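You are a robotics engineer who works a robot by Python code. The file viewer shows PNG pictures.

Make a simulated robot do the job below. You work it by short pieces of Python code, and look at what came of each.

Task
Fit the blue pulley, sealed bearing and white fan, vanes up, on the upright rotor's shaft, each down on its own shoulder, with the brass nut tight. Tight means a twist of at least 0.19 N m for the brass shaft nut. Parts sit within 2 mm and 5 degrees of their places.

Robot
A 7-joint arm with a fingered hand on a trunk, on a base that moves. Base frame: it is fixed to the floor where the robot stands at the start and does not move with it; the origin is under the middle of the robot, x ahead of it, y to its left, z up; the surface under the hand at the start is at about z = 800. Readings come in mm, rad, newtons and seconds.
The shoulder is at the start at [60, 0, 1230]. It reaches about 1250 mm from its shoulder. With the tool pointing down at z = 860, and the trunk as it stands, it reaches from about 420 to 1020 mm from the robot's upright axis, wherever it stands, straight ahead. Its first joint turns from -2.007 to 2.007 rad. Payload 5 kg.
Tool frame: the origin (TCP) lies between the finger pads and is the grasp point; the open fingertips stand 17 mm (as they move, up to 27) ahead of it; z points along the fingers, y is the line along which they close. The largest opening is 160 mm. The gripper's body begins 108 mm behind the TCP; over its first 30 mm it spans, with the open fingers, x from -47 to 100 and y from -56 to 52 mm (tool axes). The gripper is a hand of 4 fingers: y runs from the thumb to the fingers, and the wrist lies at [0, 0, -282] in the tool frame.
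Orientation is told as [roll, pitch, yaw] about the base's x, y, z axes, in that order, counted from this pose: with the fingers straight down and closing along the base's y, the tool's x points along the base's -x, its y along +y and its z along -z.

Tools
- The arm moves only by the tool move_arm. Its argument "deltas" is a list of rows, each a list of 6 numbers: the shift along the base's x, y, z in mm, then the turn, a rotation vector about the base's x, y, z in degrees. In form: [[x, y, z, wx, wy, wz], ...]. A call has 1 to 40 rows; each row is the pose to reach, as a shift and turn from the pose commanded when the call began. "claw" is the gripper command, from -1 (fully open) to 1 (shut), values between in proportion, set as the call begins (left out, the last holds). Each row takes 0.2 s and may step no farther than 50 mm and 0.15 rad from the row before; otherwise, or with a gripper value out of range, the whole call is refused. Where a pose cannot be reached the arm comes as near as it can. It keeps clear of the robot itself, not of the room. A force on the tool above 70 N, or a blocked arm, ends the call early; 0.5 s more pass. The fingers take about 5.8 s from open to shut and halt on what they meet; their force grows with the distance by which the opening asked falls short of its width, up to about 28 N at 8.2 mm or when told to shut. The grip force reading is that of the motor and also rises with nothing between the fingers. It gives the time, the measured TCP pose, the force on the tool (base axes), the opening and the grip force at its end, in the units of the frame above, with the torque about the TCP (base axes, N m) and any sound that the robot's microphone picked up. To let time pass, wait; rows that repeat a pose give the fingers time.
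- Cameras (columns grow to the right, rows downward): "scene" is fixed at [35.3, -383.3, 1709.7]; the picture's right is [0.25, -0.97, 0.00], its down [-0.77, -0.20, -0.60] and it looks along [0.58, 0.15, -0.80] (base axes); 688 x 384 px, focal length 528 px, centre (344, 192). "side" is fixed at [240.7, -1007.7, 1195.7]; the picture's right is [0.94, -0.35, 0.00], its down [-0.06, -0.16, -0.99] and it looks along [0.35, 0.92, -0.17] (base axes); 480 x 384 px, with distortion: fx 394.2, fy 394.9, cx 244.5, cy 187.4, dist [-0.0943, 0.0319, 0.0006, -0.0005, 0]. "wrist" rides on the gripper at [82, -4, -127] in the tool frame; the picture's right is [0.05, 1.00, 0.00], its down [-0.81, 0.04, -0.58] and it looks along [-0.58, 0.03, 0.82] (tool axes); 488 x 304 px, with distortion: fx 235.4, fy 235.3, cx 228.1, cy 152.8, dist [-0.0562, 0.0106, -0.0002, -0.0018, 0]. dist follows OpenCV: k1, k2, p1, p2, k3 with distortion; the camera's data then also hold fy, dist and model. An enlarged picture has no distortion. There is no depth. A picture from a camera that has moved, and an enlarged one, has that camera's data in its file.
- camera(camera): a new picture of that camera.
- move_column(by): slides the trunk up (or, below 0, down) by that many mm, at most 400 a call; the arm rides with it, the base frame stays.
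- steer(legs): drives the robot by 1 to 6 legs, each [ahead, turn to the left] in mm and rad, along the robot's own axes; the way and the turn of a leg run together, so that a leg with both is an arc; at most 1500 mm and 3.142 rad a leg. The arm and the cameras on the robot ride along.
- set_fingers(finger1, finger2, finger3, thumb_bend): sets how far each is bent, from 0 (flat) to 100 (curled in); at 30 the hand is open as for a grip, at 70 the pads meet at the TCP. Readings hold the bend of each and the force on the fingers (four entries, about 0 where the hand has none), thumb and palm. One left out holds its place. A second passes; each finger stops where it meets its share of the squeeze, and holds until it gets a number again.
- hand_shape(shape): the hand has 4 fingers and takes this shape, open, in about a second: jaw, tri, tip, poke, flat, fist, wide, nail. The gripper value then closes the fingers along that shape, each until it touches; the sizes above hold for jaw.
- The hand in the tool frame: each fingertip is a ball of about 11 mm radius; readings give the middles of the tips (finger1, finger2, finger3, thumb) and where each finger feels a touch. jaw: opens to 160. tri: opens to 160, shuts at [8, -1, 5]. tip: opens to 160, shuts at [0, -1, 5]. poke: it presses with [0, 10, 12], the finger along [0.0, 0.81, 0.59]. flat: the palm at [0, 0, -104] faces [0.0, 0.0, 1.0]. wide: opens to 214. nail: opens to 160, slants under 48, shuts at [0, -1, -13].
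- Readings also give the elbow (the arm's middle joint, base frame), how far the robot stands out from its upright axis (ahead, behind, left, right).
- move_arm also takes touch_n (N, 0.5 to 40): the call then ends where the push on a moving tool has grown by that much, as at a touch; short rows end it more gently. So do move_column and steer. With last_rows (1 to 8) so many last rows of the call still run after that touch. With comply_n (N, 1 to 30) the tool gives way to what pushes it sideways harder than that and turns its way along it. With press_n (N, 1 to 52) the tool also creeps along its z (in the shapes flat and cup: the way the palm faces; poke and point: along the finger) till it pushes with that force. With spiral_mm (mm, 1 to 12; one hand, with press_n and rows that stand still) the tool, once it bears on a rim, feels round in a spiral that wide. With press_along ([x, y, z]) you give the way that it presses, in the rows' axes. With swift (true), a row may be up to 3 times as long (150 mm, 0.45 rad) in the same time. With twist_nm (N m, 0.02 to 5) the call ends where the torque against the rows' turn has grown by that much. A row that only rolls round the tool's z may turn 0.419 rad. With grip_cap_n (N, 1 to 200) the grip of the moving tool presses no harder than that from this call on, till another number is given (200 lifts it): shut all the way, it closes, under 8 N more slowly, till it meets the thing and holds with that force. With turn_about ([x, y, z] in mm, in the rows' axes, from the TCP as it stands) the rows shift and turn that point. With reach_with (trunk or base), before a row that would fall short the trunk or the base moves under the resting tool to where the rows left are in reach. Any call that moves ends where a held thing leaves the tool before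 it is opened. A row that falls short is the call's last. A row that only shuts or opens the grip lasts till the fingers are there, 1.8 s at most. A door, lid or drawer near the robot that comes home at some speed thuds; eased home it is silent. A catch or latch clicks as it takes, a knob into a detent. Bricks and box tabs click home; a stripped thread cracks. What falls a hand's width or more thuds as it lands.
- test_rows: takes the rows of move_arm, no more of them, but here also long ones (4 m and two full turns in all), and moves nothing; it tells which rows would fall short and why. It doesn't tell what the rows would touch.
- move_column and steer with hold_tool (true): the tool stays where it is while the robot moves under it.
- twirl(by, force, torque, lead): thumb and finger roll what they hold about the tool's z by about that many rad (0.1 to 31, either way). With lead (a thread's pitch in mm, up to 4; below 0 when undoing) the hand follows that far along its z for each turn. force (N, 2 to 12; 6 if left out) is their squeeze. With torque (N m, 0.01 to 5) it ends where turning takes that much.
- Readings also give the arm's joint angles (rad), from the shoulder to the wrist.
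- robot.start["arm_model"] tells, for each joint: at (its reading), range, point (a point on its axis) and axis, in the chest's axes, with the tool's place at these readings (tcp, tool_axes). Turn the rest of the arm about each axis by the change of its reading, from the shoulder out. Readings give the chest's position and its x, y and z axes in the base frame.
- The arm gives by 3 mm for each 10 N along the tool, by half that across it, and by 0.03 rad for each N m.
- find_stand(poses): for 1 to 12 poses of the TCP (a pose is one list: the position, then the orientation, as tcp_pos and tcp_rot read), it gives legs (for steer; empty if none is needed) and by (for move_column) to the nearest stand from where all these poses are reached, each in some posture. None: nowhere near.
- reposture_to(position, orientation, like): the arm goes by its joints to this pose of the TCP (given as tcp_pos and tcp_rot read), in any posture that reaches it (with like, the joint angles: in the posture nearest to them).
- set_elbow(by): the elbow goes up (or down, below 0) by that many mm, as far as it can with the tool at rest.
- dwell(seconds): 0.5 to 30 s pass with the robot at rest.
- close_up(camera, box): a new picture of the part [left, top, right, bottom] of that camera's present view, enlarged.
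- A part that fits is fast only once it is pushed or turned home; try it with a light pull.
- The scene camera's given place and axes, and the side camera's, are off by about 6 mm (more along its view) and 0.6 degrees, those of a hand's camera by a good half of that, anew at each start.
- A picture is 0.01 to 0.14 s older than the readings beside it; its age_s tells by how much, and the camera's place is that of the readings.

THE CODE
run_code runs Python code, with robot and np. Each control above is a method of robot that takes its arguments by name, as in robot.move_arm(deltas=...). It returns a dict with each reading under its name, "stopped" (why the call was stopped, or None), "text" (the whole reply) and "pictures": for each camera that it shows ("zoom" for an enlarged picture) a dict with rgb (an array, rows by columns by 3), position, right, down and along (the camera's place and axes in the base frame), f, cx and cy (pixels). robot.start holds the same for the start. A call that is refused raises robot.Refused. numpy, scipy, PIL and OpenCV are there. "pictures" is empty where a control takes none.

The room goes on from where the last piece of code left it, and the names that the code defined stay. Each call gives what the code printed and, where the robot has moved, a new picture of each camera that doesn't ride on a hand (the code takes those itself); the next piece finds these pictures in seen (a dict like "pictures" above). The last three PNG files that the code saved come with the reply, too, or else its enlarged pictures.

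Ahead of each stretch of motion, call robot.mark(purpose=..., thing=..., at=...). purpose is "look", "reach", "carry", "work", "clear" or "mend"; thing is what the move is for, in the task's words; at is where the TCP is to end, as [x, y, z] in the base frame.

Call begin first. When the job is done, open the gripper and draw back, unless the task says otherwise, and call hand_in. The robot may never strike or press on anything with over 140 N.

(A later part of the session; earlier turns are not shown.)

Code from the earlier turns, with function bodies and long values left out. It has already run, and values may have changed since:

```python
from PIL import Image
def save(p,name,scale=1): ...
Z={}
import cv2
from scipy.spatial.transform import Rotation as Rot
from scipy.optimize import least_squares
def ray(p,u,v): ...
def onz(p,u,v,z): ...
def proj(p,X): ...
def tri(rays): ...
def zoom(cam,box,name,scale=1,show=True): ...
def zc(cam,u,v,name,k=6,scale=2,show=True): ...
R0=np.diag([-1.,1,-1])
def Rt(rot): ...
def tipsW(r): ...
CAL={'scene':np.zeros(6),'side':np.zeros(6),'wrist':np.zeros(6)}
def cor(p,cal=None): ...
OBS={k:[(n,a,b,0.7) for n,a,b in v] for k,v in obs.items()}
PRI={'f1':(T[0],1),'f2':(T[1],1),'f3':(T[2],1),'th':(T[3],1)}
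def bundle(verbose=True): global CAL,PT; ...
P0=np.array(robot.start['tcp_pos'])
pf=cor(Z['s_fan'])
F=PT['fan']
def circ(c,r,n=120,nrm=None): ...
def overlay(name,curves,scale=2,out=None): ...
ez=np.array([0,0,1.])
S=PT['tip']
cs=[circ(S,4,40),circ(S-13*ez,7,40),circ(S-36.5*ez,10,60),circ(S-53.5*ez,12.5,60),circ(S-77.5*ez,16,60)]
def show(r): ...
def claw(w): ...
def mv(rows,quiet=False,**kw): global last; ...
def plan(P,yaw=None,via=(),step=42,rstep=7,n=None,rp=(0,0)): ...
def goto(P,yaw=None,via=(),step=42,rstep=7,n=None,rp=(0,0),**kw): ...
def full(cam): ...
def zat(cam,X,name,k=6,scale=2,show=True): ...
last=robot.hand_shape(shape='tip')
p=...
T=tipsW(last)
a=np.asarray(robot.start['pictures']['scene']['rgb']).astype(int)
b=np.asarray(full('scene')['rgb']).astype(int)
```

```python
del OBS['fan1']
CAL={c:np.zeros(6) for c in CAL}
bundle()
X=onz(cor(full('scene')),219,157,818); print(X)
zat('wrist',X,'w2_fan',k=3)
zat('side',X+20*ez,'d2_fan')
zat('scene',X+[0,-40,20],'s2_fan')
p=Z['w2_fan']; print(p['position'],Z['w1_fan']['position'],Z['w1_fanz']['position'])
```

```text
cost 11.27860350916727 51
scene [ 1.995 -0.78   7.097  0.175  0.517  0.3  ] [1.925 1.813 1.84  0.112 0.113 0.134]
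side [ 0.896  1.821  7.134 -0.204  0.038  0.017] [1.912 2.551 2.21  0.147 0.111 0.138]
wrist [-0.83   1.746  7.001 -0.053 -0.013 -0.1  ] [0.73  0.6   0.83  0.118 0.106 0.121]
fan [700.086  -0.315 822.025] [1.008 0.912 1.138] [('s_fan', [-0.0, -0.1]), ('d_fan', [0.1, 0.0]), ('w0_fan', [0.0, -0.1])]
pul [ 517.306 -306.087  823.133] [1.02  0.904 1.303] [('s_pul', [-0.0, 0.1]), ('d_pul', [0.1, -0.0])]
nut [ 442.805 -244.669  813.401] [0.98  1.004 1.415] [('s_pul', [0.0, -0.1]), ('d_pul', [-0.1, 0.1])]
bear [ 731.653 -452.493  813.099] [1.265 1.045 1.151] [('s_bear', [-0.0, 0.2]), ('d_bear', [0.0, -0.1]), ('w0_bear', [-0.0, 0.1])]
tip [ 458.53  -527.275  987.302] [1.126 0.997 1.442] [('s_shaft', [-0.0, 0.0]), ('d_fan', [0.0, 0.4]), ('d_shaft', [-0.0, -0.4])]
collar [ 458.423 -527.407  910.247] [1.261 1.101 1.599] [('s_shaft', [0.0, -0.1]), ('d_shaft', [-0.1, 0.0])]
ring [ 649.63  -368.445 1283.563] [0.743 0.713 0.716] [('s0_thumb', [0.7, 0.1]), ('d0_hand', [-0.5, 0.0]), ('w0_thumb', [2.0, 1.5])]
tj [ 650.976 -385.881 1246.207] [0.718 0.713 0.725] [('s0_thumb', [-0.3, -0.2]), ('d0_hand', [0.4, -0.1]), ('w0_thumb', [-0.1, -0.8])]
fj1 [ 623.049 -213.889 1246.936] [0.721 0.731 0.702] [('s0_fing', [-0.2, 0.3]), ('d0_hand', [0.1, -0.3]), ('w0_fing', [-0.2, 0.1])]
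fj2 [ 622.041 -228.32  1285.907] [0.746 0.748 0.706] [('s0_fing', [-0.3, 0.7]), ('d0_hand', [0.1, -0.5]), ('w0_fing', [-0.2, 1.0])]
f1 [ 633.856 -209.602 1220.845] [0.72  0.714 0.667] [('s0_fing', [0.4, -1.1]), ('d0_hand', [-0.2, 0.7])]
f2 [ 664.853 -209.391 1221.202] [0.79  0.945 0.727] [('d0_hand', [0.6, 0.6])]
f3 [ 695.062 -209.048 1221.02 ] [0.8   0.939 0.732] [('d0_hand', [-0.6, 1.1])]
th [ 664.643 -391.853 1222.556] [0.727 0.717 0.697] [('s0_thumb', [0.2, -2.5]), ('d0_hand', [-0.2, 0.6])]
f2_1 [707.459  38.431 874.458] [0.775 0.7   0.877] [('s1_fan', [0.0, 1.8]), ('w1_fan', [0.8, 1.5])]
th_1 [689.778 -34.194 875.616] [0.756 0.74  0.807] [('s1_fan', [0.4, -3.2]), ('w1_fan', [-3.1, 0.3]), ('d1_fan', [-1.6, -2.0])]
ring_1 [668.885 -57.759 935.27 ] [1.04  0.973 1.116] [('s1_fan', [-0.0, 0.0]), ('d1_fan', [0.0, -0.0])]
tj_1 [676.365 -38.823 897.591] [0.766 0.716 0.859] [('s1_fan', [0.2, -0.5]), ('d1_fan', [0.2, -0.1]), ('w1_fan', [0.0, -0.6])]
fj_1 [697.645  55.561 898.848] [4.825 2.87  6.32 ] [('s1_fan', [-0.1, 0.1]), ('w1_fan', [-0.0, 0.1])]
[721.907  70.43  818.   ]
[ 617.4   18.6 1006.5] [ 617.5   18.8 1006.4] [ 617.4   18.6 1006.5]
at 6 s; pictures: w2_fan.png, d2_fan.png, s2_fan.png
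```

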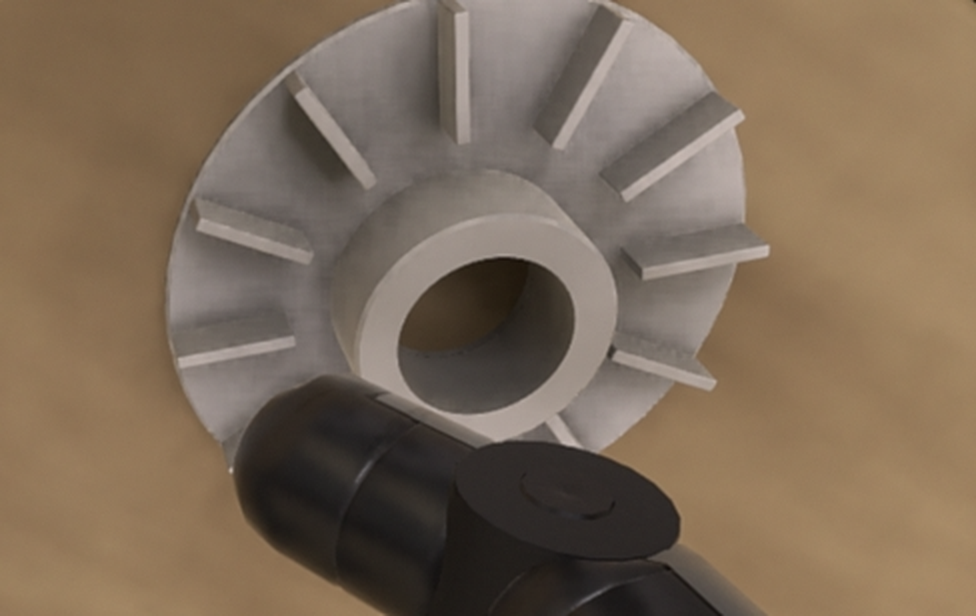

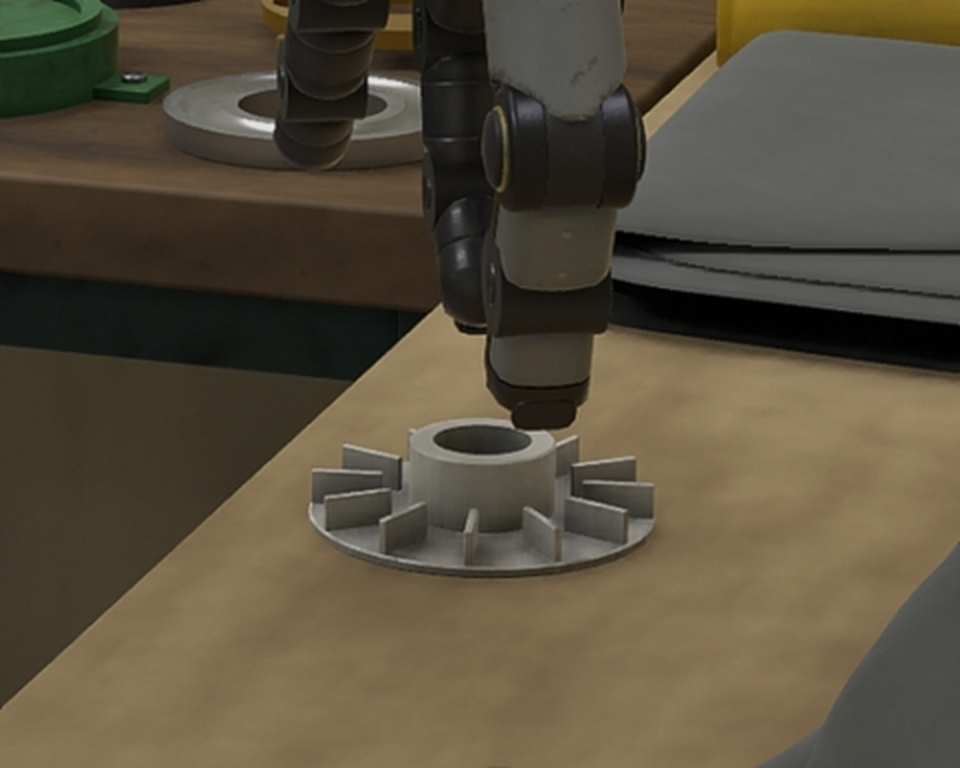

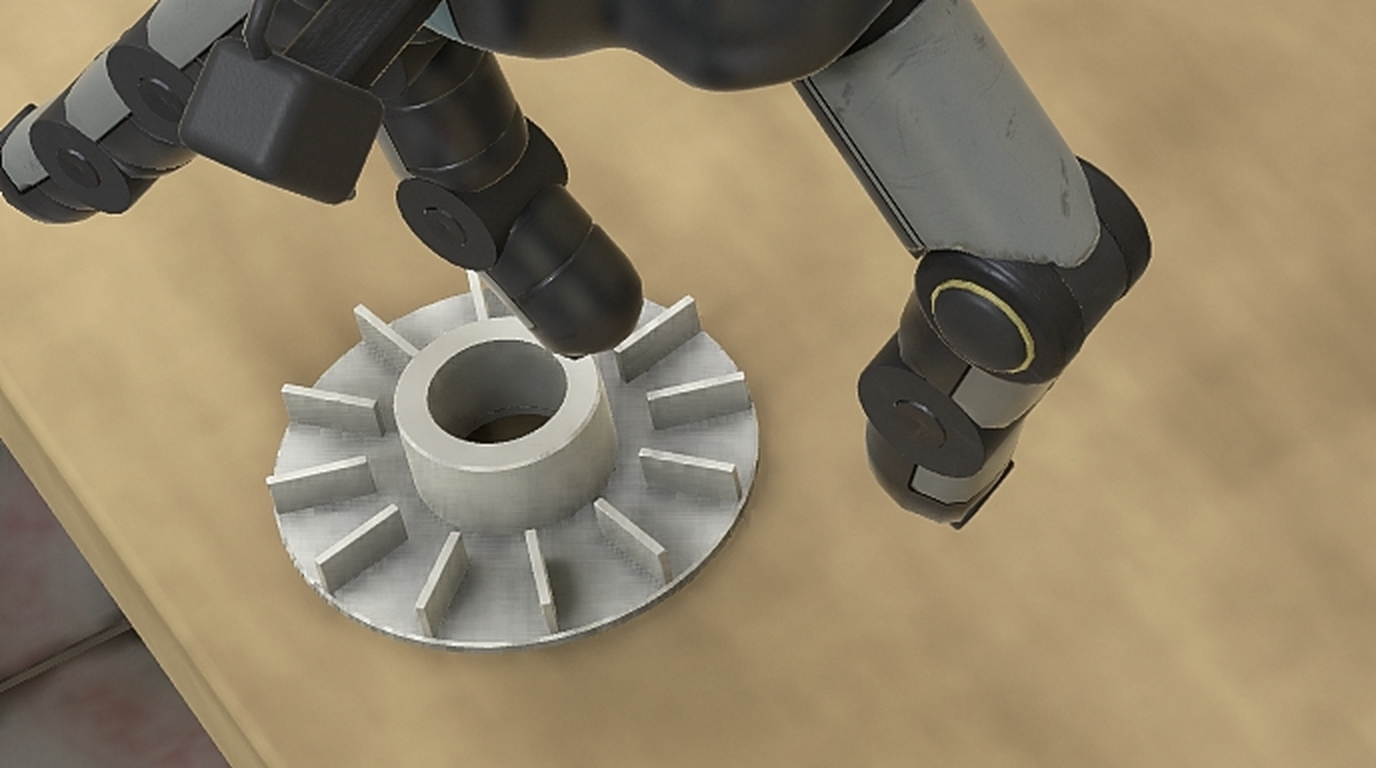

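```python
POSE={0:(np.array(robot.start['tcp_pos']),Rt(robot.start['tcp_rot'])),1:(np.array(last['tcp_pos']),Rt(last['tcp_rot']))}
for n in Z:
    if n.startswith('w0'): Z[n]['pose']=0
    elif n[0]=='w': Z[n]['pose']=1
p=Z['w2_fan']; R=POSE[1][1]
MNT_p=(p['position']-POSE[1][0])@R
MNT_R=Rot.from_matrix(R.T@np.stack([p['right'],p['down'],p['along']],1)).as_matrix()
DP={k:np.zeros(6) for k in POSE}
def tpose(k,dp=None):
    d=(dp or DP)[k]; return POSE[k][0]+d[:3],Rot.from_rotvec(np.radians(d[3:])).as_matrix()@POSE[k][1]
def cor(p,cal=None,dp=None):
    c=(cal or CAL)[p['cam']]
    q=dict(p)
    if p['cam']=='wrist':
        if 'pose' in p: t,R=tpose(p['pose'],dp)
        elif 'tcp' in p: t,R=p['tcp'][0],Rt(p['tcp'][1])
        else: t,R=np.array(last['tcp_pos']),Rt(last['tcp_rot'])
        M=R@MNT_R; o=t+R@MNT_p
    else:
        M=np.stack([p['right'],p['down'],p['along']],1); o=np.array(p['position'])
    q['position']=o+M@c[:3]
    q['right'],q['down'],q['along']=(M@Rot.from_rotvec(np.radians(c[3:])).as_matrix()).T
    return q
PRI={'f1':(0,[30,90.5,6.5],.7),'f2':(0,[0,90.3,6.5],.7),'f3':(0,[-30,90.8,6.7],.7),'th':(0,[0,-92.5,4.5],.7),'f2_1':(1,[0,36.2,6.2],.7),'th_1':(1,[0,-39,3.5],.7)}
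def bundle(only=None):
    global CAL,PT,DP
    names=list(OBS); ks=list(POSE)
    for k in ks: DP.setdefault(k,np.zeros(6))
    def pri(n,dp=None):
        t,R=tpose(PRI[n][0],dp); return t+R@np.array(PRI[n][1])
    X0=[pri(n) if n in PRI else tri([ray(cor(Z[a]),u,v) for a,u,v,s in OBS[n]])[0] for n in names]
    cams=['scene','side','wrist']; m=18+6*len(ks)
    sg=np.array([4,4,8,.4,.4,.4]*2+[2.5,2.5,5,.3,.3,.3]+[1.2,1.2,1.2,.17,.17,.17]*len(ks))
    def f(x):
        cal={c:x[6*i:6*i+6] for i,c in enumerate(cams)}; dp={k:x[18+6*i:24+6*i] for i,k in enumerate(ks)}
        res=[x[:m]/sg]; cache={}
        for i,n in enumerate(names):
            X=x[m+3*i:m+3+3*i]
            for a,u,v,s in OBS[n]:
                if a not in cache: cache[a]=cor(Z[a],cal,dp)
                res.append((proj(cache[a],X)[0]-[u,v])/s)
            if n in PRI: res.append((X-pri(n,dp))/PRI[n][2])
        return np.concatenate(res)
    s=least_squares(f,np.concatenate([CAL[c] for c in cams]+[DP[k] for k in ks]+X0),method='lm')
    sd=np.sqrt(np.diag(np.linalg.inv(s.jac.T@s.jac)))
    CAL={c:s.x[6*i:6*i+6] for i,c in enumerate(cams)}; DP={k:s.x[18+6*i:24+6*i] for i,k in enumerate(ks)}
    PT={n:s.x[m+3*i:m+3+3*i] for i,n in enumerate(names)}
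    print('cost',s.cost,len(s.fun)-len(s.x))
    for i,c in enumerate(cams): print(c,CAL[c],sd[6*i:6*i+6])
    for k in ks: print('dp',k,DP[k])
    for i,n in enumerate(names):
        if only is None or n in only: print(n,PT[n],sd[m+3*i:m+3+3*i],[(a,np.round(proj(cor(Z[a]),PT[n])[0]-[u,v],1).tolist()) for a,u,v,_ in OBS[n]])
OBS['fan2']=[('w2_fan',486.5/2,335/2,1),('d2_fan',483/2,440/2,.7),('s2_fan',497.5/2,391/2,.7)]
bundle()
t,R=tpose(1); print('fan in tool',(PT['fan2']-t)@R, 'in reading frame',POSE[1][0]+POSE[1][1]@((PT['fan2']-t)@R))
F=PT['fan2']; pf=cor(Z['s2_fan'])
for (u,v) in [(691,298),(743,375),(735,465),(665,553),(547,603),(420,607),(317,560),(268,480),(284,387),(357,307)]:
    X=onz(pf,u/2,v/2,F[2]-11)-F
    print(np.hypot(*X[:2]),np.degrees(np.arctan2(X[1],X[0]))%30)
overlay('w2_fan',[circ(F,12.7),circ(F,19),circ(F-22*ez,45),circ(F-11*ez,45)])
```

```text
cost 8.458323496658936 54
scene [ 2.476 -1.94   5.091  0.108  0.487  0.214] [2.327 2.338 2.946 0.144 0.135 0.157]
side [ 1.813  0.187  5.723 -0.262 -0.049  0.036] [2.331 2.678 3.175 0.155 0.136 0.167]
wrist [-0.91   1.628  4.382 -0.152  0.049  0.001] [0.722 0.648 0.795 0.183 0.168 0.166]
dp 0 [-0.436 -0.124  0.717  0.088 -0.004  0.056]
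dp 1 [-0.019  0.228 -0.692  0.002 -0.038 -0.068]
fan [699.305  -0.078 822.24 ] [1.375 1.322 1.541] [('s_fan', [0.1, -0.1]), ('d_fan', [0.0, 0.1]), ('w0_fan', [0.1, -0.1])]
pul [ 516.759 -306.493  823.764] [1.358 1.274 1.514] [('s_pul', [-0.0, 0.0]), ('d_pul', [0.0, -0.0])]
nut [ 442.066 -245.114  814.04 ] [1.399 1.326 1.601] [('s_pul', [0.0, -0.2]), ('d_pul', [-0.2, 0.1])]
bear [ 731.588 -452.763  813.622] [1.542 1.477 1.55 ] [('s_bear', [-0.1, 0.1]), ('d_bear', [0.0, -0.1]), ('w0_bear', [-0.0, 0.1])]
tip [ 458.389 -527.921  988.362] [1.455 1.535 1.573] [('s_shaft', [-0.0, 0.1]), ('d_fan', [0.0, 0.4]), ('d_shaft', [0.0, -0.4])]
collar [ 458.209 -528.115  911.217] [1.575 1.623 1.716] [('s_shaft', [0.0, -0.1]), ('d_shaft', [-0.1, 0.0])]
ring [ 649.838 -368.339 1284.679] [1.202 1.212 1.235] [('s0_thumb', [0.5, 0.0]), ('d0_hand', [-0.4, 0.0]), ('w0_thumb', [1.5, 1.1])]
tj [ 651.206 -385.815 1247.28 ] [1.171 1.207 1.203] [('s0_thumb', [-0.5, -0.3]), ('d0_hand', [0.5, -0.1]), ('w0_thumb', [-0.3, -1.1])]
fj1 [ 623.015 -213.671 1247.875] [1.114 1.104 1.156] [('s0_fing', [-0.2, 0.2]), ('d0_hand', [0.3, -0.2]), ('w0_fing', [0.0, -0.2])]
fj2 [ 622.064 -228.096 1286.911] [1.154 1.139 1.203] [('s0_fing', [-0.2, 0.6]), ('d0_hand', [0.3, -0.4]), ('w0_fing', [0.1, 0.6])]
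f1 [ 633.898 -209.237 1221.851] [1.076 1.086 1.109] [('s0_fing', [-0.1, -1.9]), ('d0_hand', [0.0, 0.5])]
f2 [ 664.184 -209.336 1222.168] [1.103 1.2   1.135] [('d0_hand', [-0.0, 0.5])]
f3 [ 694.511 -208.996 1222.05 ] [1.107 1.205 1.141] [('d0_hand', [-1.1, 0.8])]
th [ 664.364 -392.096 1223.72 ] [1.127 1.154 1.155] [('s0_thumb', [1.1, -1.5]), ('d0_hand', [-0.6, 0.3])]
f2_1 [707.846  39.206 873.555] [1.201 1.209 1.238] [('s1_fan', [0.8, 1.4]), ('w1_fan', [0.5, 1.4])]
th_1 [689.586 -33.987 875.331] [1.176 1.187 1.213] [('s1_fan', [1.2, -3.1]), ('w1_fan', [-1.4, 0.8]), ('d1_fan', [-0.7, -0.8])]
ring_1 [668.271 -57.531 935.699] [1.326 1.268 1.41 ] [('s1_fan', [-0.0, 0.0]), ('d1_fan', [0.0, -0.0])]
tj_1 [675.398 -38.836 898.171] [1.2   1.165 1.249] [('s1_fan', [0.5, -0.2]), ('d1_fan', [-0.2, -0.4]), ('w1_fan', [0.2, -0.4])]
fj_1 [699.914  57.928 895.461] [4.43  2.886 5.618] [('s1_fan', [0.1, -0.1]), ('w1_fan', [0.0, -0.2])]
fan2 [723.266  72.091 822.106] [1.46  1.435 1.668] [('w2_fan', [-0.3, 0.2]), ('d2_fan', [0.1, -0.1]), ('s2_fan', [-0.3, 0.2])]
fan in tool [-6.88  71.939 57.572] in reading frame [723.166  71.889 822.779]
44.698517661927276 2.0730390143991926
44.37929191905046 2.299950243860131
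44.193217575430445 3.2035109347126536
44.498182366124446 2.2909299342953915
43.68971178647566 1.6705589175623174
43.8467864577688 1.1542257231785413
43.93965048816925 0.310995449101398
44.42176886701288 0.49462630769473037
44.66873959740779 0.7257266884007407
44.93874690083366 1.3347127666196528
at 6 s; pictures: w2_fan_o.png
```

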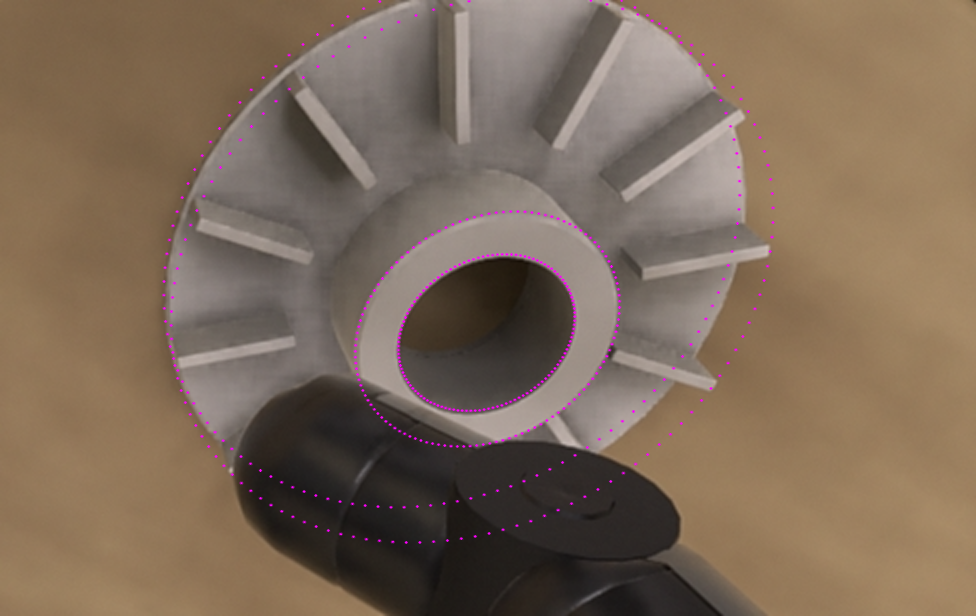

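```python
robot.mark(purpose='reach',thing='white fan',at=[723.2,71.9,827])
goto([723.2,71.9,843],-13.5,via=[[721,66,872]],step=28)
zat('wrist',PT['fan2'],'w3_fan',k=2.2)
zat('side',PT['fan2']+10*ez,'d3_fan')
zat('scene',PT['fan2'],'s3_fan')
```

```text
t: 6.9
tcp_pos: [724.2, 71.5, 842.3]
tcp_rot: [-0.002, 0.004, -0.24]
ft_force: [0.3, 0.0, 0.0]
ft_torque: [0.02, -0.02, 0.02]
width: 52.3
grasp_force: 0.2
shape: tip
bend: [2.0, 57.0, 2.0, 57.0]
finger forces: [0.0, 0.1, 0.0, 0.1, 0.0, 0.0]
fingertips: [[30.6, 123.1, -13.5], [0.7, 35.7, 6.3], [-29.8, 122.3, -12.5], [-0.1, -39.0, 3.1]]
joint angles: [-0.065, 0.888, 0.058, 1.765, -0.096, 0.497, -1.147]
elbow: [475.9, 27.4, 1509.7]
joints allow a turn about the tool's z of: [5.061, -2.618]
trunk travel left (down, up): [-585.0, 405.0]
robot x, y, heading: [-0.2, 1.1, -0.002]
stands out: [796.0, 310.0, 350.0, 350.0]
chest position: [-0.1, 0.4, 1228.8]
chest axes: [[1.0, -0.0001, -0.0001], [0.0001, 1.0, -0.0001], [0.0001, 0.0001, 1.0]]
at 7 s; pictures: scene, side, w3_fan.png, d3_fan.png, s3_fan.png
```

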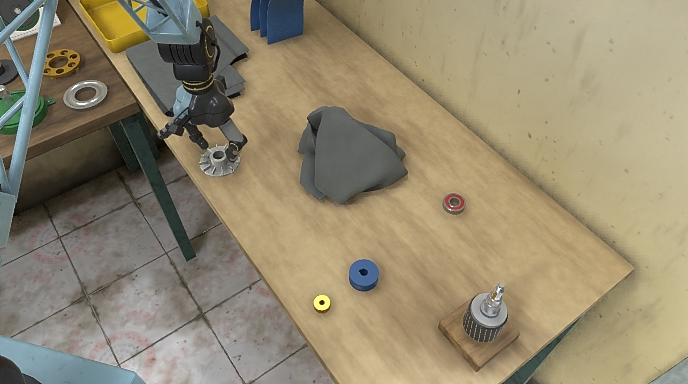

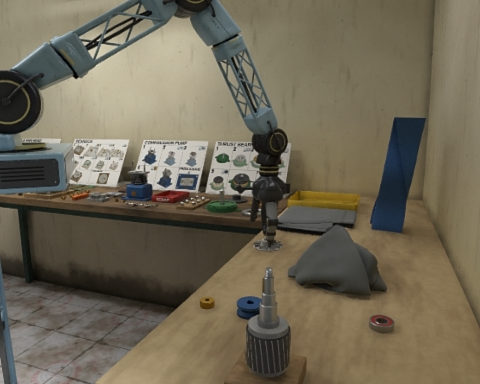

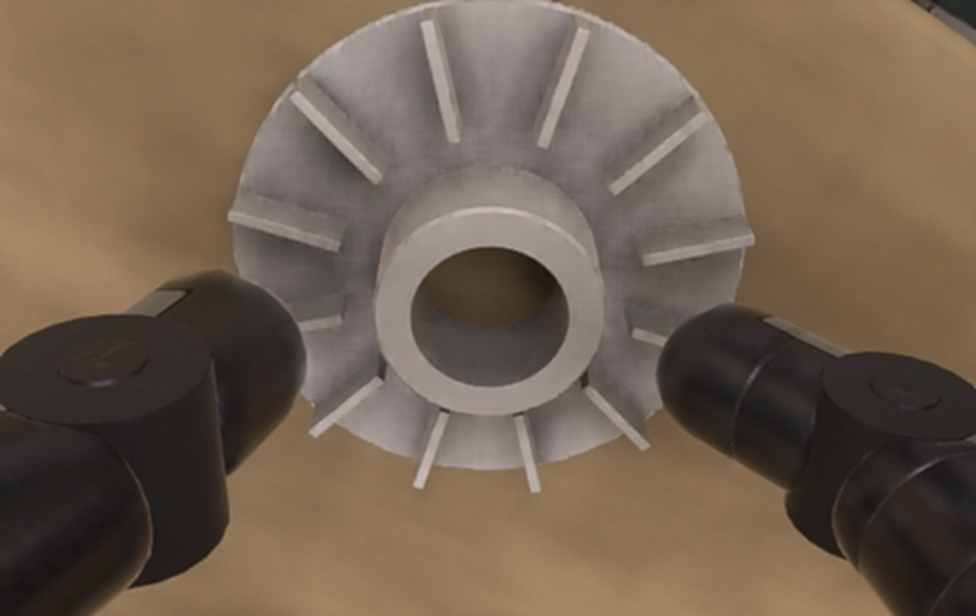

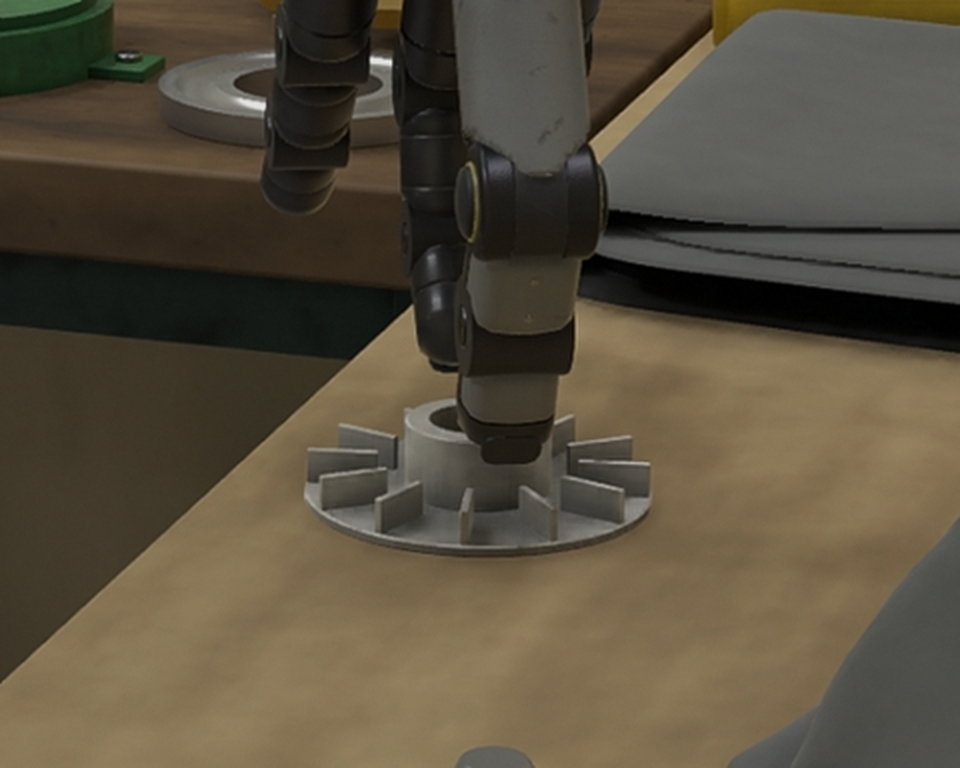

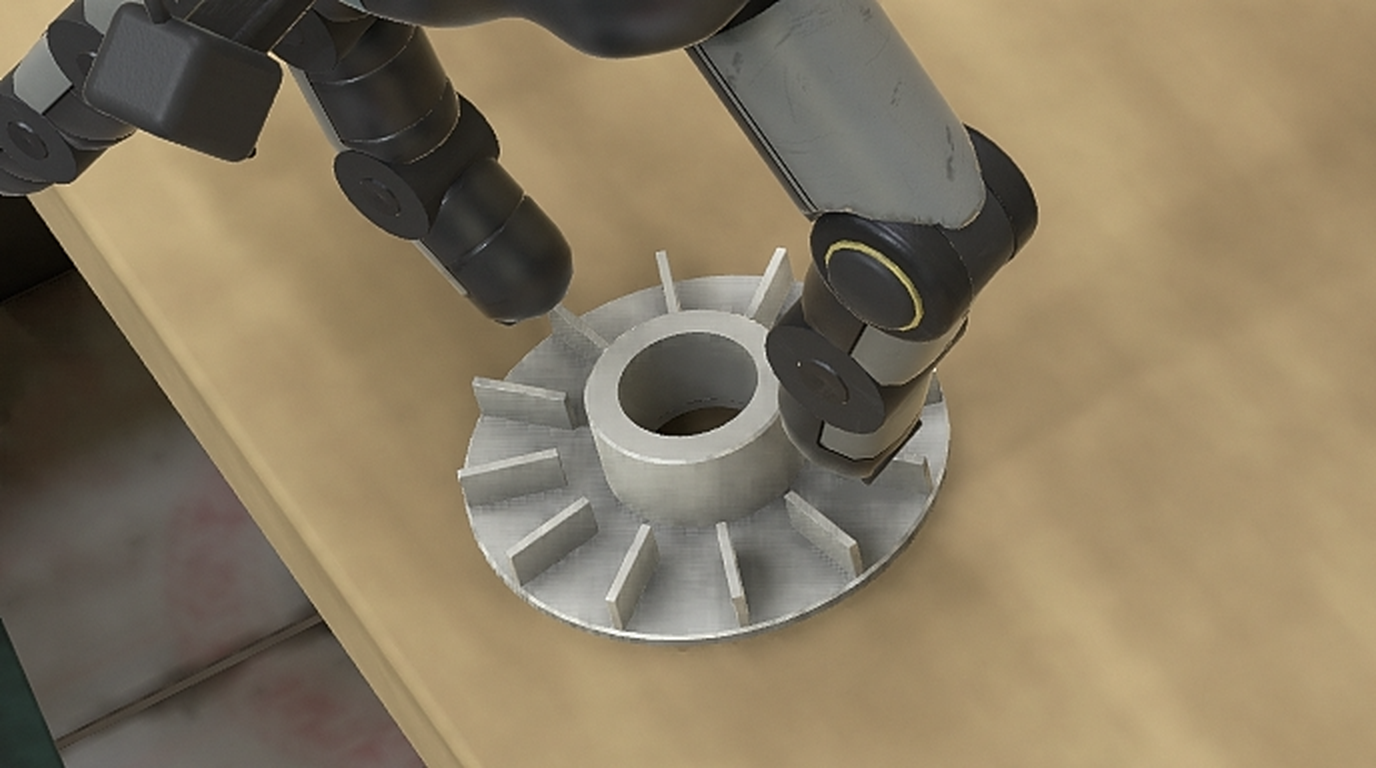

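```python
from scipy.ndimage import map_coordinates, gaussian_filter
def edges(name,pts,w=6,thr=4,pol=0):
    p=cor(Z[name]); img=np.asarray(p['rgb']).astype(float)
    uv=proj(p,pts); tg=np.roll(uv,-1,0)-np.roll(uv,1,0); nr=np.stack([tg[:,1],-tg[:,0]],1); nr/=np.linalg.norm(nr,axis=1)[:,None]
    nr*=np.sign(np.mean(np.sum(nr*(uv-uv.mean(0)),1)))
    s=np.arange(-w,w+.01,.25); out=[];idx=[]
    g=[gaussian_filter(img[...,c],.8) for c in range(3)]
    for i,(q,n) in enumerate(zip(uv,nr)):
        if not(w<q[0]<img.shape[1]-w and w<q[1]<img.shape[0]-w): continue
        xy=q+s[:,None]*n-.5
        pr=np.stack([map_coordinates(c,[xy[:,1],xy[:,0]],order=1) for c in g],1)
        d=np.gradient(gaussian_filter(pr,(2,0),mode='nearest'),.25,axis=0)
        m=np.linalg.norm(d,axis=1) if pol==0 else pol*d.sum(1)/1.73
        j=np.argmax(m)
        if m[j]>thr and 0<j<len(s)-1: out.append(q+s[j]*n); idx.append(i)
    return np.array(out).reshape(-1,2),np.array(idx,int)
def fitc(items,c0,free='xyz',freer=False,ws=(8,4,2.5),tilt0=(0,0),thr=4,ov=True):
    # items: (picture, radius, dz, polarity[, (az0,az1)])
    c=np.array(c0,float); tl=np.array(tilt0,float); keys=sorted({(it[1],it[2]) for it in items}); rad={k:k[0] for k in keys}
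    for w in ws:
        E=[]
        for it in items:
            n,r,dz,pol=it[:4]; nv=np.array([tl[0],tl[1],1])
            e,ix=edges(n,circ(c+dz*nv,rad[(r,dz)],120,nv),w,thr,pol)
            if len(it)>4: e=e[(ix*3-it[4][0])%360<=(it[4][1]-it[4][0])]
            p=cor(Z[n]); E.append((p,np.array([ray(p,*q)[1] for q in e]).reshape(-1,3)))
        def unpack(x):
            cc=c.copy(); t=tl.copy(); i=0
            for j,a in enumerate('xyz'):
                if a in free: cc[j]=x[i]; i+=1
            if 't' in free: t=x[i:i+2]; i+=2
            rr=dict(zip(keys,x[i:])) if freer else rad
            return cc,t,rr
        def f(x):
            cc,t,rr=unpack(x); nv=np.array([t[0],t[1],1]); nv/=np.linalg.norm(nv); res=[]
            for it,(p,D) in zip(items,E):
                o=p['position']; cz=cc+it[2]*nv
                X=o+D*(((cz-o)@nv)/(D@nv))[:,None]
                res.append(np.linalg.norm(X-cz,axis=1)-rr[(it[1],it[2])])
            return np.concatenate(res)
        x0=[c[j] for j,a in enumerate('xyz') if a in free]+(list(tl) if 't' in free else [])+([rad[k] for k in keys] if freer else [])
        s=least_squares(f,x0,loss='cauchy',f_scale=.03*w)
        c,tl,rad=unpack(s.x)
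    print('fit',c,'tilt deg',np.degrees(tl),'r',[round(float(v),2) for v in rad.values()],'n',len(s.fun),'med',np.median(np.abs(s.fun)).round(3))
    nv=np.array([tl[0],tl[1],1])
    if ov:
        for n in {it[0] for it in items}: overlay(n,[circ(c+it[2]*nv,rad[(it[1],it[2])],60,nv) for it in items if it[0]==n])
    return c,tl
def intool(X,r=None):
    r=r or last; return (np.array(X)-r['tcp_pos'])@Rt(r['tcp_rot'])
p=Z['w3_fan']; print('cam data in tool',intool(p['position']))
for n in ['s3_fan','w2_fan','w3_fan']:
    c,_=fitc([(n,12.6,0,1)],PT['fan2'],'xy',True,ov=False)
print(intool(c))
c,_=fitc([('w3_fan',12.6,0,1),('w3_fan',19,-.4,0,(-70,50))],PT['fan2'],'xyz'); print(intool(c))
```

```text
cam data in tool [  82.638   -6.248 -126.958]
fit [723.22   72.032 822.106] tilt deg [0. 0.] r [12.81] n 120 med 0.033
fit [723.797  72.057 822.106] tilt deg [0. 0.] r [12.77] n 120 med 0.0
fit [724.899  72.396 822.106] tilt deg [0. 0.] r [12.77] n 120 med 0.001
[-0.547  1.077 20.19 ]
fit [723.934  72.563 823.862] tilt deg [0. 0.] r [12.6, 19.0] n 160 med 0.001
[ 0.437  1.006 18.438]
at 7 s; pictures: w3_fan_o.png
```

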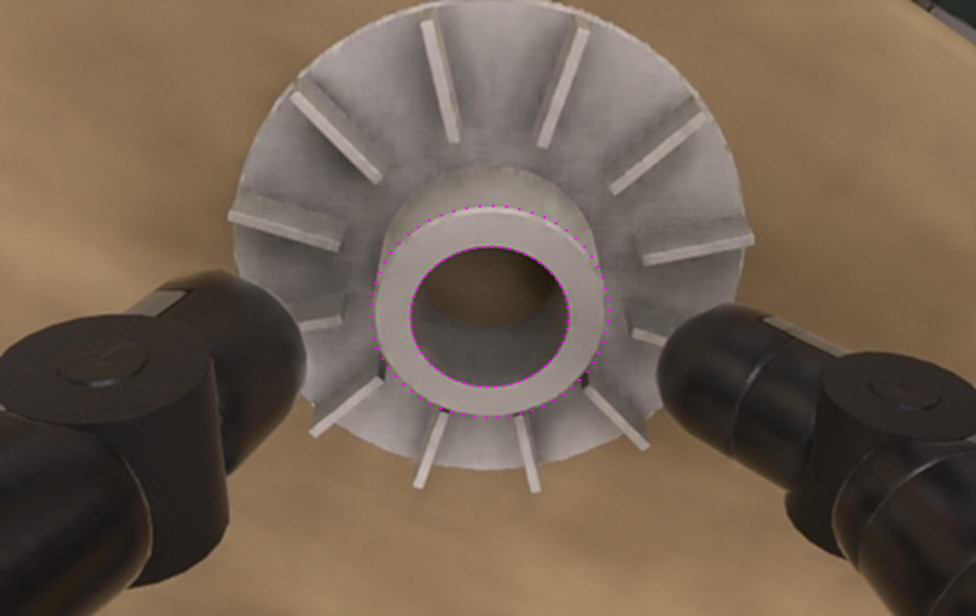

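```python
def edges(name,pts,w=6,thr=4,pol=0):
    p=cor(Z[name]); img=np.asarray(p['rgb']).astype(float)
    uv=proj(p,pts); tg=np.roll(uv,-1,0)-np.roll(uv,1,0); nr=np.stack([tg[:,1],-tg[:,0]],1); nr/=np.linalg.norm(nr,axis=1)[:,None]
    nr*=np.sign(np.mean(np.sum(nr*(uv-uv.mean(0)),1)))
    s=np.arange(-w,w+.01,.25); out=[];idx=[]
    g=[gaussian_filter(img[...,c],.8) for c in range(3)]
    for i,(q,n) in enumerate(zip(uv,nr)):
        if not(w<q[0]<img.shape[1]-w and w<q[1]<img.shape[0]-w): continue
        xy=q+s[:,None]*n-.5
        pr=np.stack([map_coordinates(c,[xy[:,1],xy[:,0]],order=1) for c in g],1)
        d=np.gradient(gaussian_filter(pr,(2,0),mode='nearest'),.25,axis=0)
        m=np.linalg.norm(d,axis=1) if pol==0 else pol*d.sum(1)/1.73
        j=np.argmax(m)
        if m[j]>thr and 0<j<len(s)-1:
            o=.5*(m[j-1]-m[j+1])/(m[j-1]-2*m[j]+m[j+1]-1e-9)
            out.append(q+(s[j]+.25*o)*n); idx.append(i)
    return np.array(out).reshape(-1,2),np.array(idx,int)
def campose(p):
    M=Rot.from_matrix(np.stack([p['right'],p['down'],p['along']],1)).as_matrix()
    R=M@MNT_R.T; return p['position']-R@MNT_p,R
for n in ['w0_fan','w1_fan','w2_fan','w3_fan']:
    t,R=campose(Z[n]); print(n,t,Rot.from_matrix(R@R0).as_euler('xyz').round(4)*1000,Z[n]['tcp'])
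for i in range(2):
    t,R=campose(full('wrist')); print(t,Rot.from_matrix(R@R0).as_euler('xyz').round(4)*1000)
r=robot.camera(camera='wrist'); print(r['text'])
print(robot.test_rows(deltas=[[0,0,0,0,0,0]])['text'])
```

```text
w0_fan [ 662.781 -299.76  1229.553] [ 3.4 -2.  -1.4] (array([ 664.7, -299.5, 1227.7]), array([-0.001,  0.001,  0.   ]))
w1_fan [699.216   3.622 879.955] [   2.5   -4.5 -238.4] (array([699.2,   3.5, 880.1]), array([ 0.003, -0.005, -0.238]))
w2_fan [699.2   3.5 880.1] [   3.   -5. -238.] (array([699.2,   3.5, 880.1]), array([ 0.003, -0.005, -0.238]))
w3_fan [723.629  69.669 842.502] [  -1.4    3.2 -239.7] (array([724.2,  71.5, 842.3]), array([-0.002,  0.004, -0.24 ]))
[723.629  69.669 842.502] [  -1.4    3.2 -239.7]
[723.629  69.669 842.502] [  -1.4    3.2 -239.7]
taken
every row is in reach
fingertips at the last pose, as now bent (base frame): [[723.0, 197.0, 856.0], [732.0, 106.0, 837.0], [781.0, 183.0, 856.0], [714.0, 33.0, 839.0]]
at 7 s; pictures: scene, side
```

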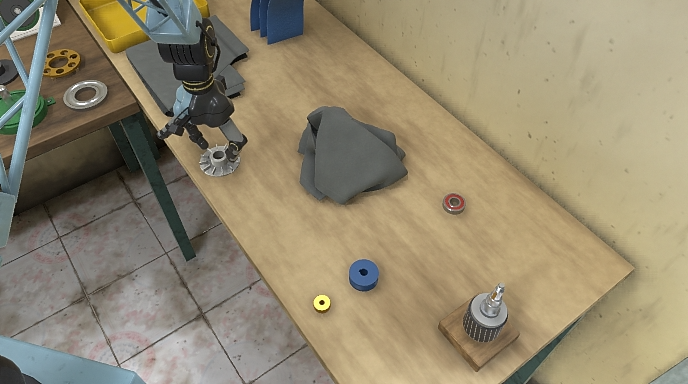

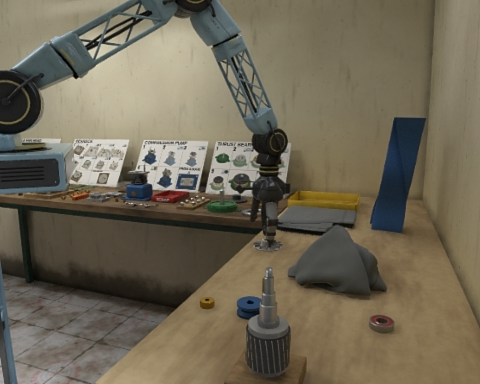

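```python
def rel(d,n=None,rv=(0,0,0),**kw):
    d=np.array(list(d)+list(rv),float)
    n=n or max(1,int(np.ceil(np.linalg.norm(d[:3])/8)))
    return mv([d*(i+1)/n for i in range(n)],**kw)
r=mv([[.8,.8,-7,.1,-.2,0],[.8,.8,-13,.1,-.2,0],[.8,.8,-16.3,.1,-.2,0]],quiet=True); show(r)
if abs(r['ft_force'][2])<4:
    r=mv([[0]*6],claw=1,grip_cap_n=12)
zat('wrist',PT['fan2'],'w4_fan',k=2)
zat('side',PT['fan2']+10*ez,'d4_fan')
zat('scene',PT['fan2'],'s4_fan')
```

```text
{'t': 8.0, 'stopped': None, 'tcp_pos': [724.3, 71.1, 827.6], 'tcp_rot': [0.002, -0.003, -0.239], 'ft_force': [0.6, 0.1, 0.7], 'ft_torque': [-0.01, -0.01, -0.01], 'width': 52.3, 'grasp_force': 0.1, 'fingertips': [[30.6, 123.1, -13.5], [0.7, 35.7, 6.3], [-29.8, 122.3, -12.5], [-0.1, -39.0, 3.1]], 'finger forces': [0.0, 0.0, 0.0, 0.1, 0.0, 0.0]}
t: 10.1
tcp_pos: [724.4, 71.1, 828.0]
tcp_rot: [0.004, -0.001, -0.239]
ft_force: [-0.4, -0.2, 1.3]
mean force: [-0.2, 0.02, 0.68]
ft_torque: [0.06, 0.0, 0.01]
width: 32.9
grasp_force: 12.1
shape: tip
bend: [15.0, 63.0, 15.0, 60.0]
finger forces: [0.0, 18.9, 0.0, 0.0, 13.6, 0.0]
fingertips: [[29.8, 106.9, -0.9], [-0.4, 24.1, 7.0], [-30.1, 107.0, -0.6], [-0.1, -31.1, 4.2]]
touch: [-, [0.0, 23.2, 18.3], -, [0.1, -25.5, 8.7]]
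joint angles: [-0.061, 0.913, 0.059, 1.763, -0.099, 0.464, -1.145]
elbow: [482.0, 28.4, 1506.1]
joints allow a turn about the tool's z of: [5.061, -2.618]
trunk travel left (down, up): [-585.0, 405.0]
robot x, y, heading: [-0.2, 1.1, -0.002]
stands out: [793.0, 310.0, 350.0, 350.0]
chest position: [-0.2, 0.4, 1228.7]
chest axes: [[1.0, 0.0, -0.0001], [0.0, 1.0, -0.0001], [0.0001, 0.0001, 1.0]]
at 10 s; pictures: scene, side, w4_fan.png, d4_fan.png, s4_fan.png
```

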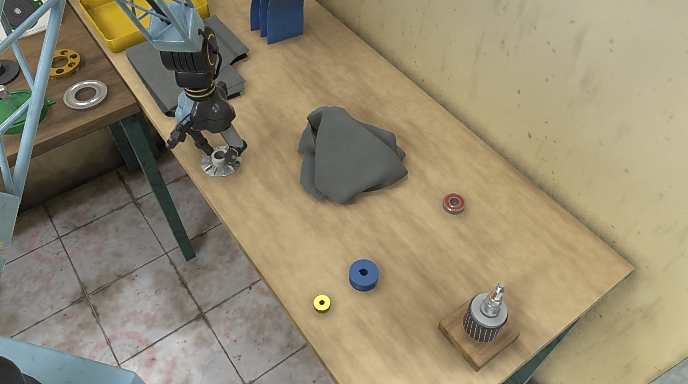

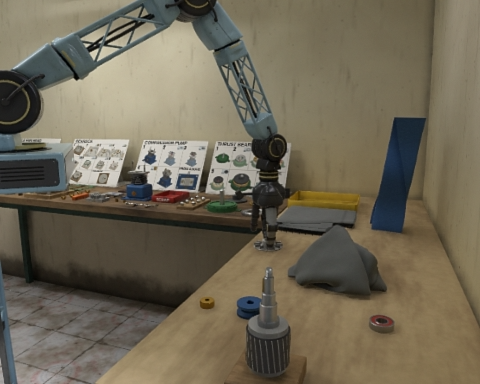

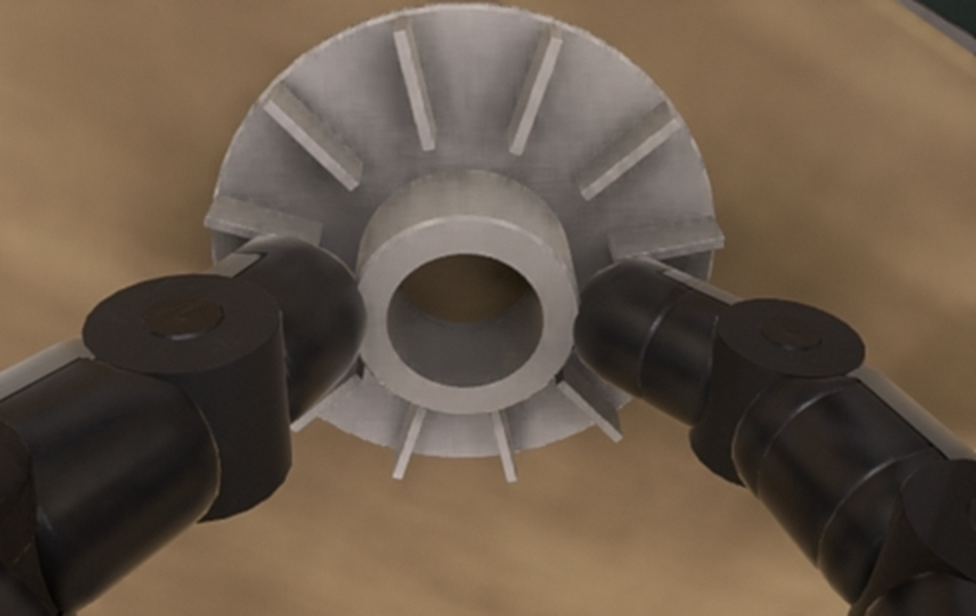

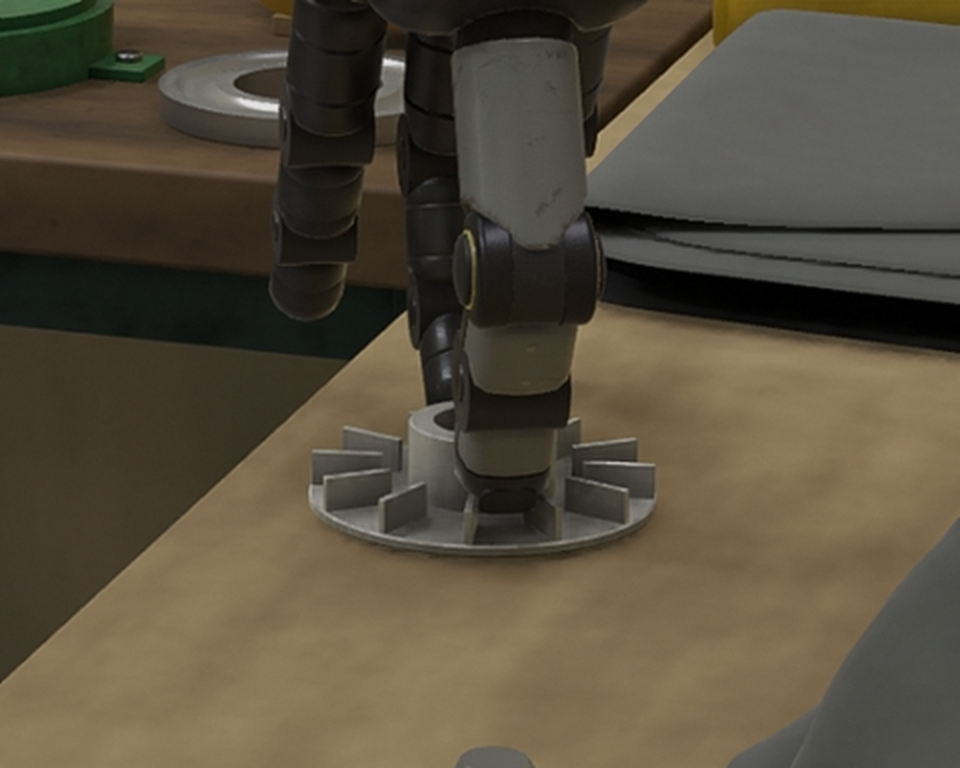

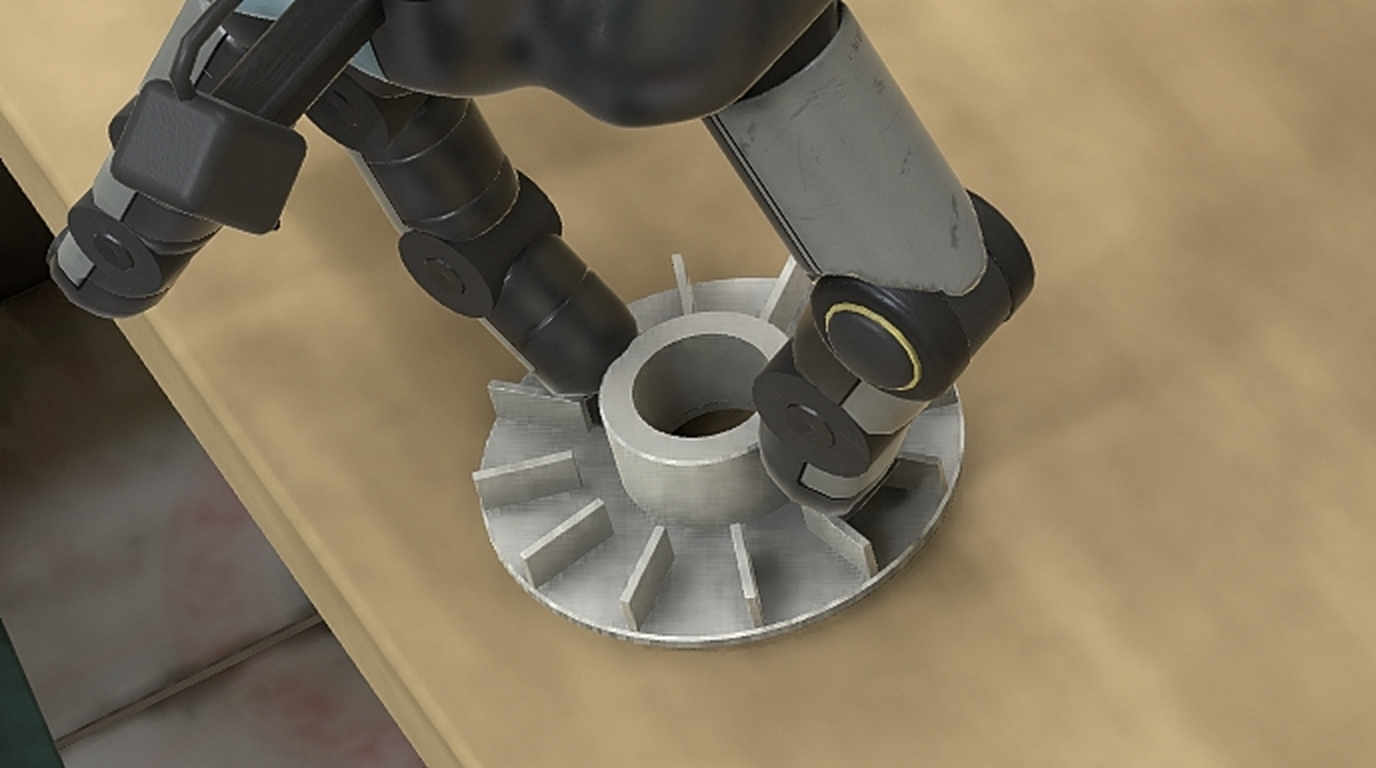

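```python
def fit_held(name,items,c_tool,free='xyz',**kw):
    t,R=Z[name]['tcp'][0],Rt(Z[name]['tcp'][1])
    c,tl=fitc([(name,)+tuple(it) for it in items],t+R@np.array(c_tool),free,**kw)
    ct=(c-t)@R; nt=np.array([tl[0],tl[1],1])@R
    print('  in tool',ct,'up-axis in tool (deg)',np.degrees(nt[:2]))
    return ct,nt
ct,nt=fit_held('w4_fan',[(12.8,0,1)],[0,-2,5],'xyzt',ov=False)
ct,nt=fit_held('w4_fan',[(12.8,0,1),(44.5,-21,0,(110,220))],ct,'xyzt',ov=False)
robot.mark(purpose='carry',thing='white fan',at=[458.4,-528,938])
r=mv([[0,0,z,0,0,0] for z in (4,12,24,36)])
zc('wrist',*proj(cor(full('wrist')),np.array(last['tcp_pos'])-10*ez)[0],'w5_fan',k=2)
ct,nt=fit_held('w5_fan',[(12.8,0,1)],ct,'xyzt',ov=False)
zat('side',np.array(last['tcp_pos'])-10*ez,'d5_fan')
zat('scene',np.array(last['tcp_pos'])-10*ez,'s5_fan')
```

```text
fit [724.165  68.501 823.748] tilt deg [0.381 0.58 ] r [12.8] n 120 med 0.015
  in tool [-0.382 -2.597  4.242] up-axis in tool (deg) [-0.29   0.883]
fit [723.82   68.572 824.336] tilt deg [0.998 0.314] r [12.8, 44.5] n 152 med 0.04
  in tool [-0.031 -2.608  3.654] up-axis in tool (deg) [-0.953  0.77 ]
t: 11.4
tcp_pos: [724.3, 72.3, 862.4]
tcp_rot: [0.002, -0.003, -0.239]
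ft_force: [-0.3, -0.5, -1.1]
ft_torque: [-0.01, 0.0, -0.01]
width: 32.4
grasp_force: 12.0
shape: tip
bend: [19.0, 63.0, 19.0, 60.0]
finger forces: [0.0, 19.3, 0.0, 0.0, 13.5, 0.0]
fingertips: [[29.0, 104.6, 0.8], [-0.4, 24.1, 7.0], [-30.0, 103.9, 1.9], [-0.1, -31.1, 4.2]]
touch: [-, [0.5, 23.2, 17.0], -, [-0.1, -25.2, 9.1]]
joint angles: [-0.058, 0.853, 0.066, 1.778, -0.099, 0.508, -1.143]
elbow: [464.2, 27.0, 1521.5]
joints allow a turn about the tool's z of: [5.061, -2.618]
trunk travel left (down, up): [-585.0, 405.0]
robot x, y, heading: [-0.2, 1.1, -0.002]
stands out: [792.0, 310.0, 350.0, 350.0]
chest position: [0.0, 0.4, 1228.7]
chest axes: [[1.0, 0.0, -0.0002], [0.0, 1.0, -0.0001], [0.0002, 0.0001, 1.0]]
fit [724.056  69.851 858.154] tilt deg [0.169 1.074] r [12.8] n 120 med 0.014
  in tool [-0.33  -2.446  4.242] up-axis in tool (deg) [-0.082  1.198]
at 11 s; pictures: scene, side, w5_fan.png, d5_fan.png, s5_fan.png
```

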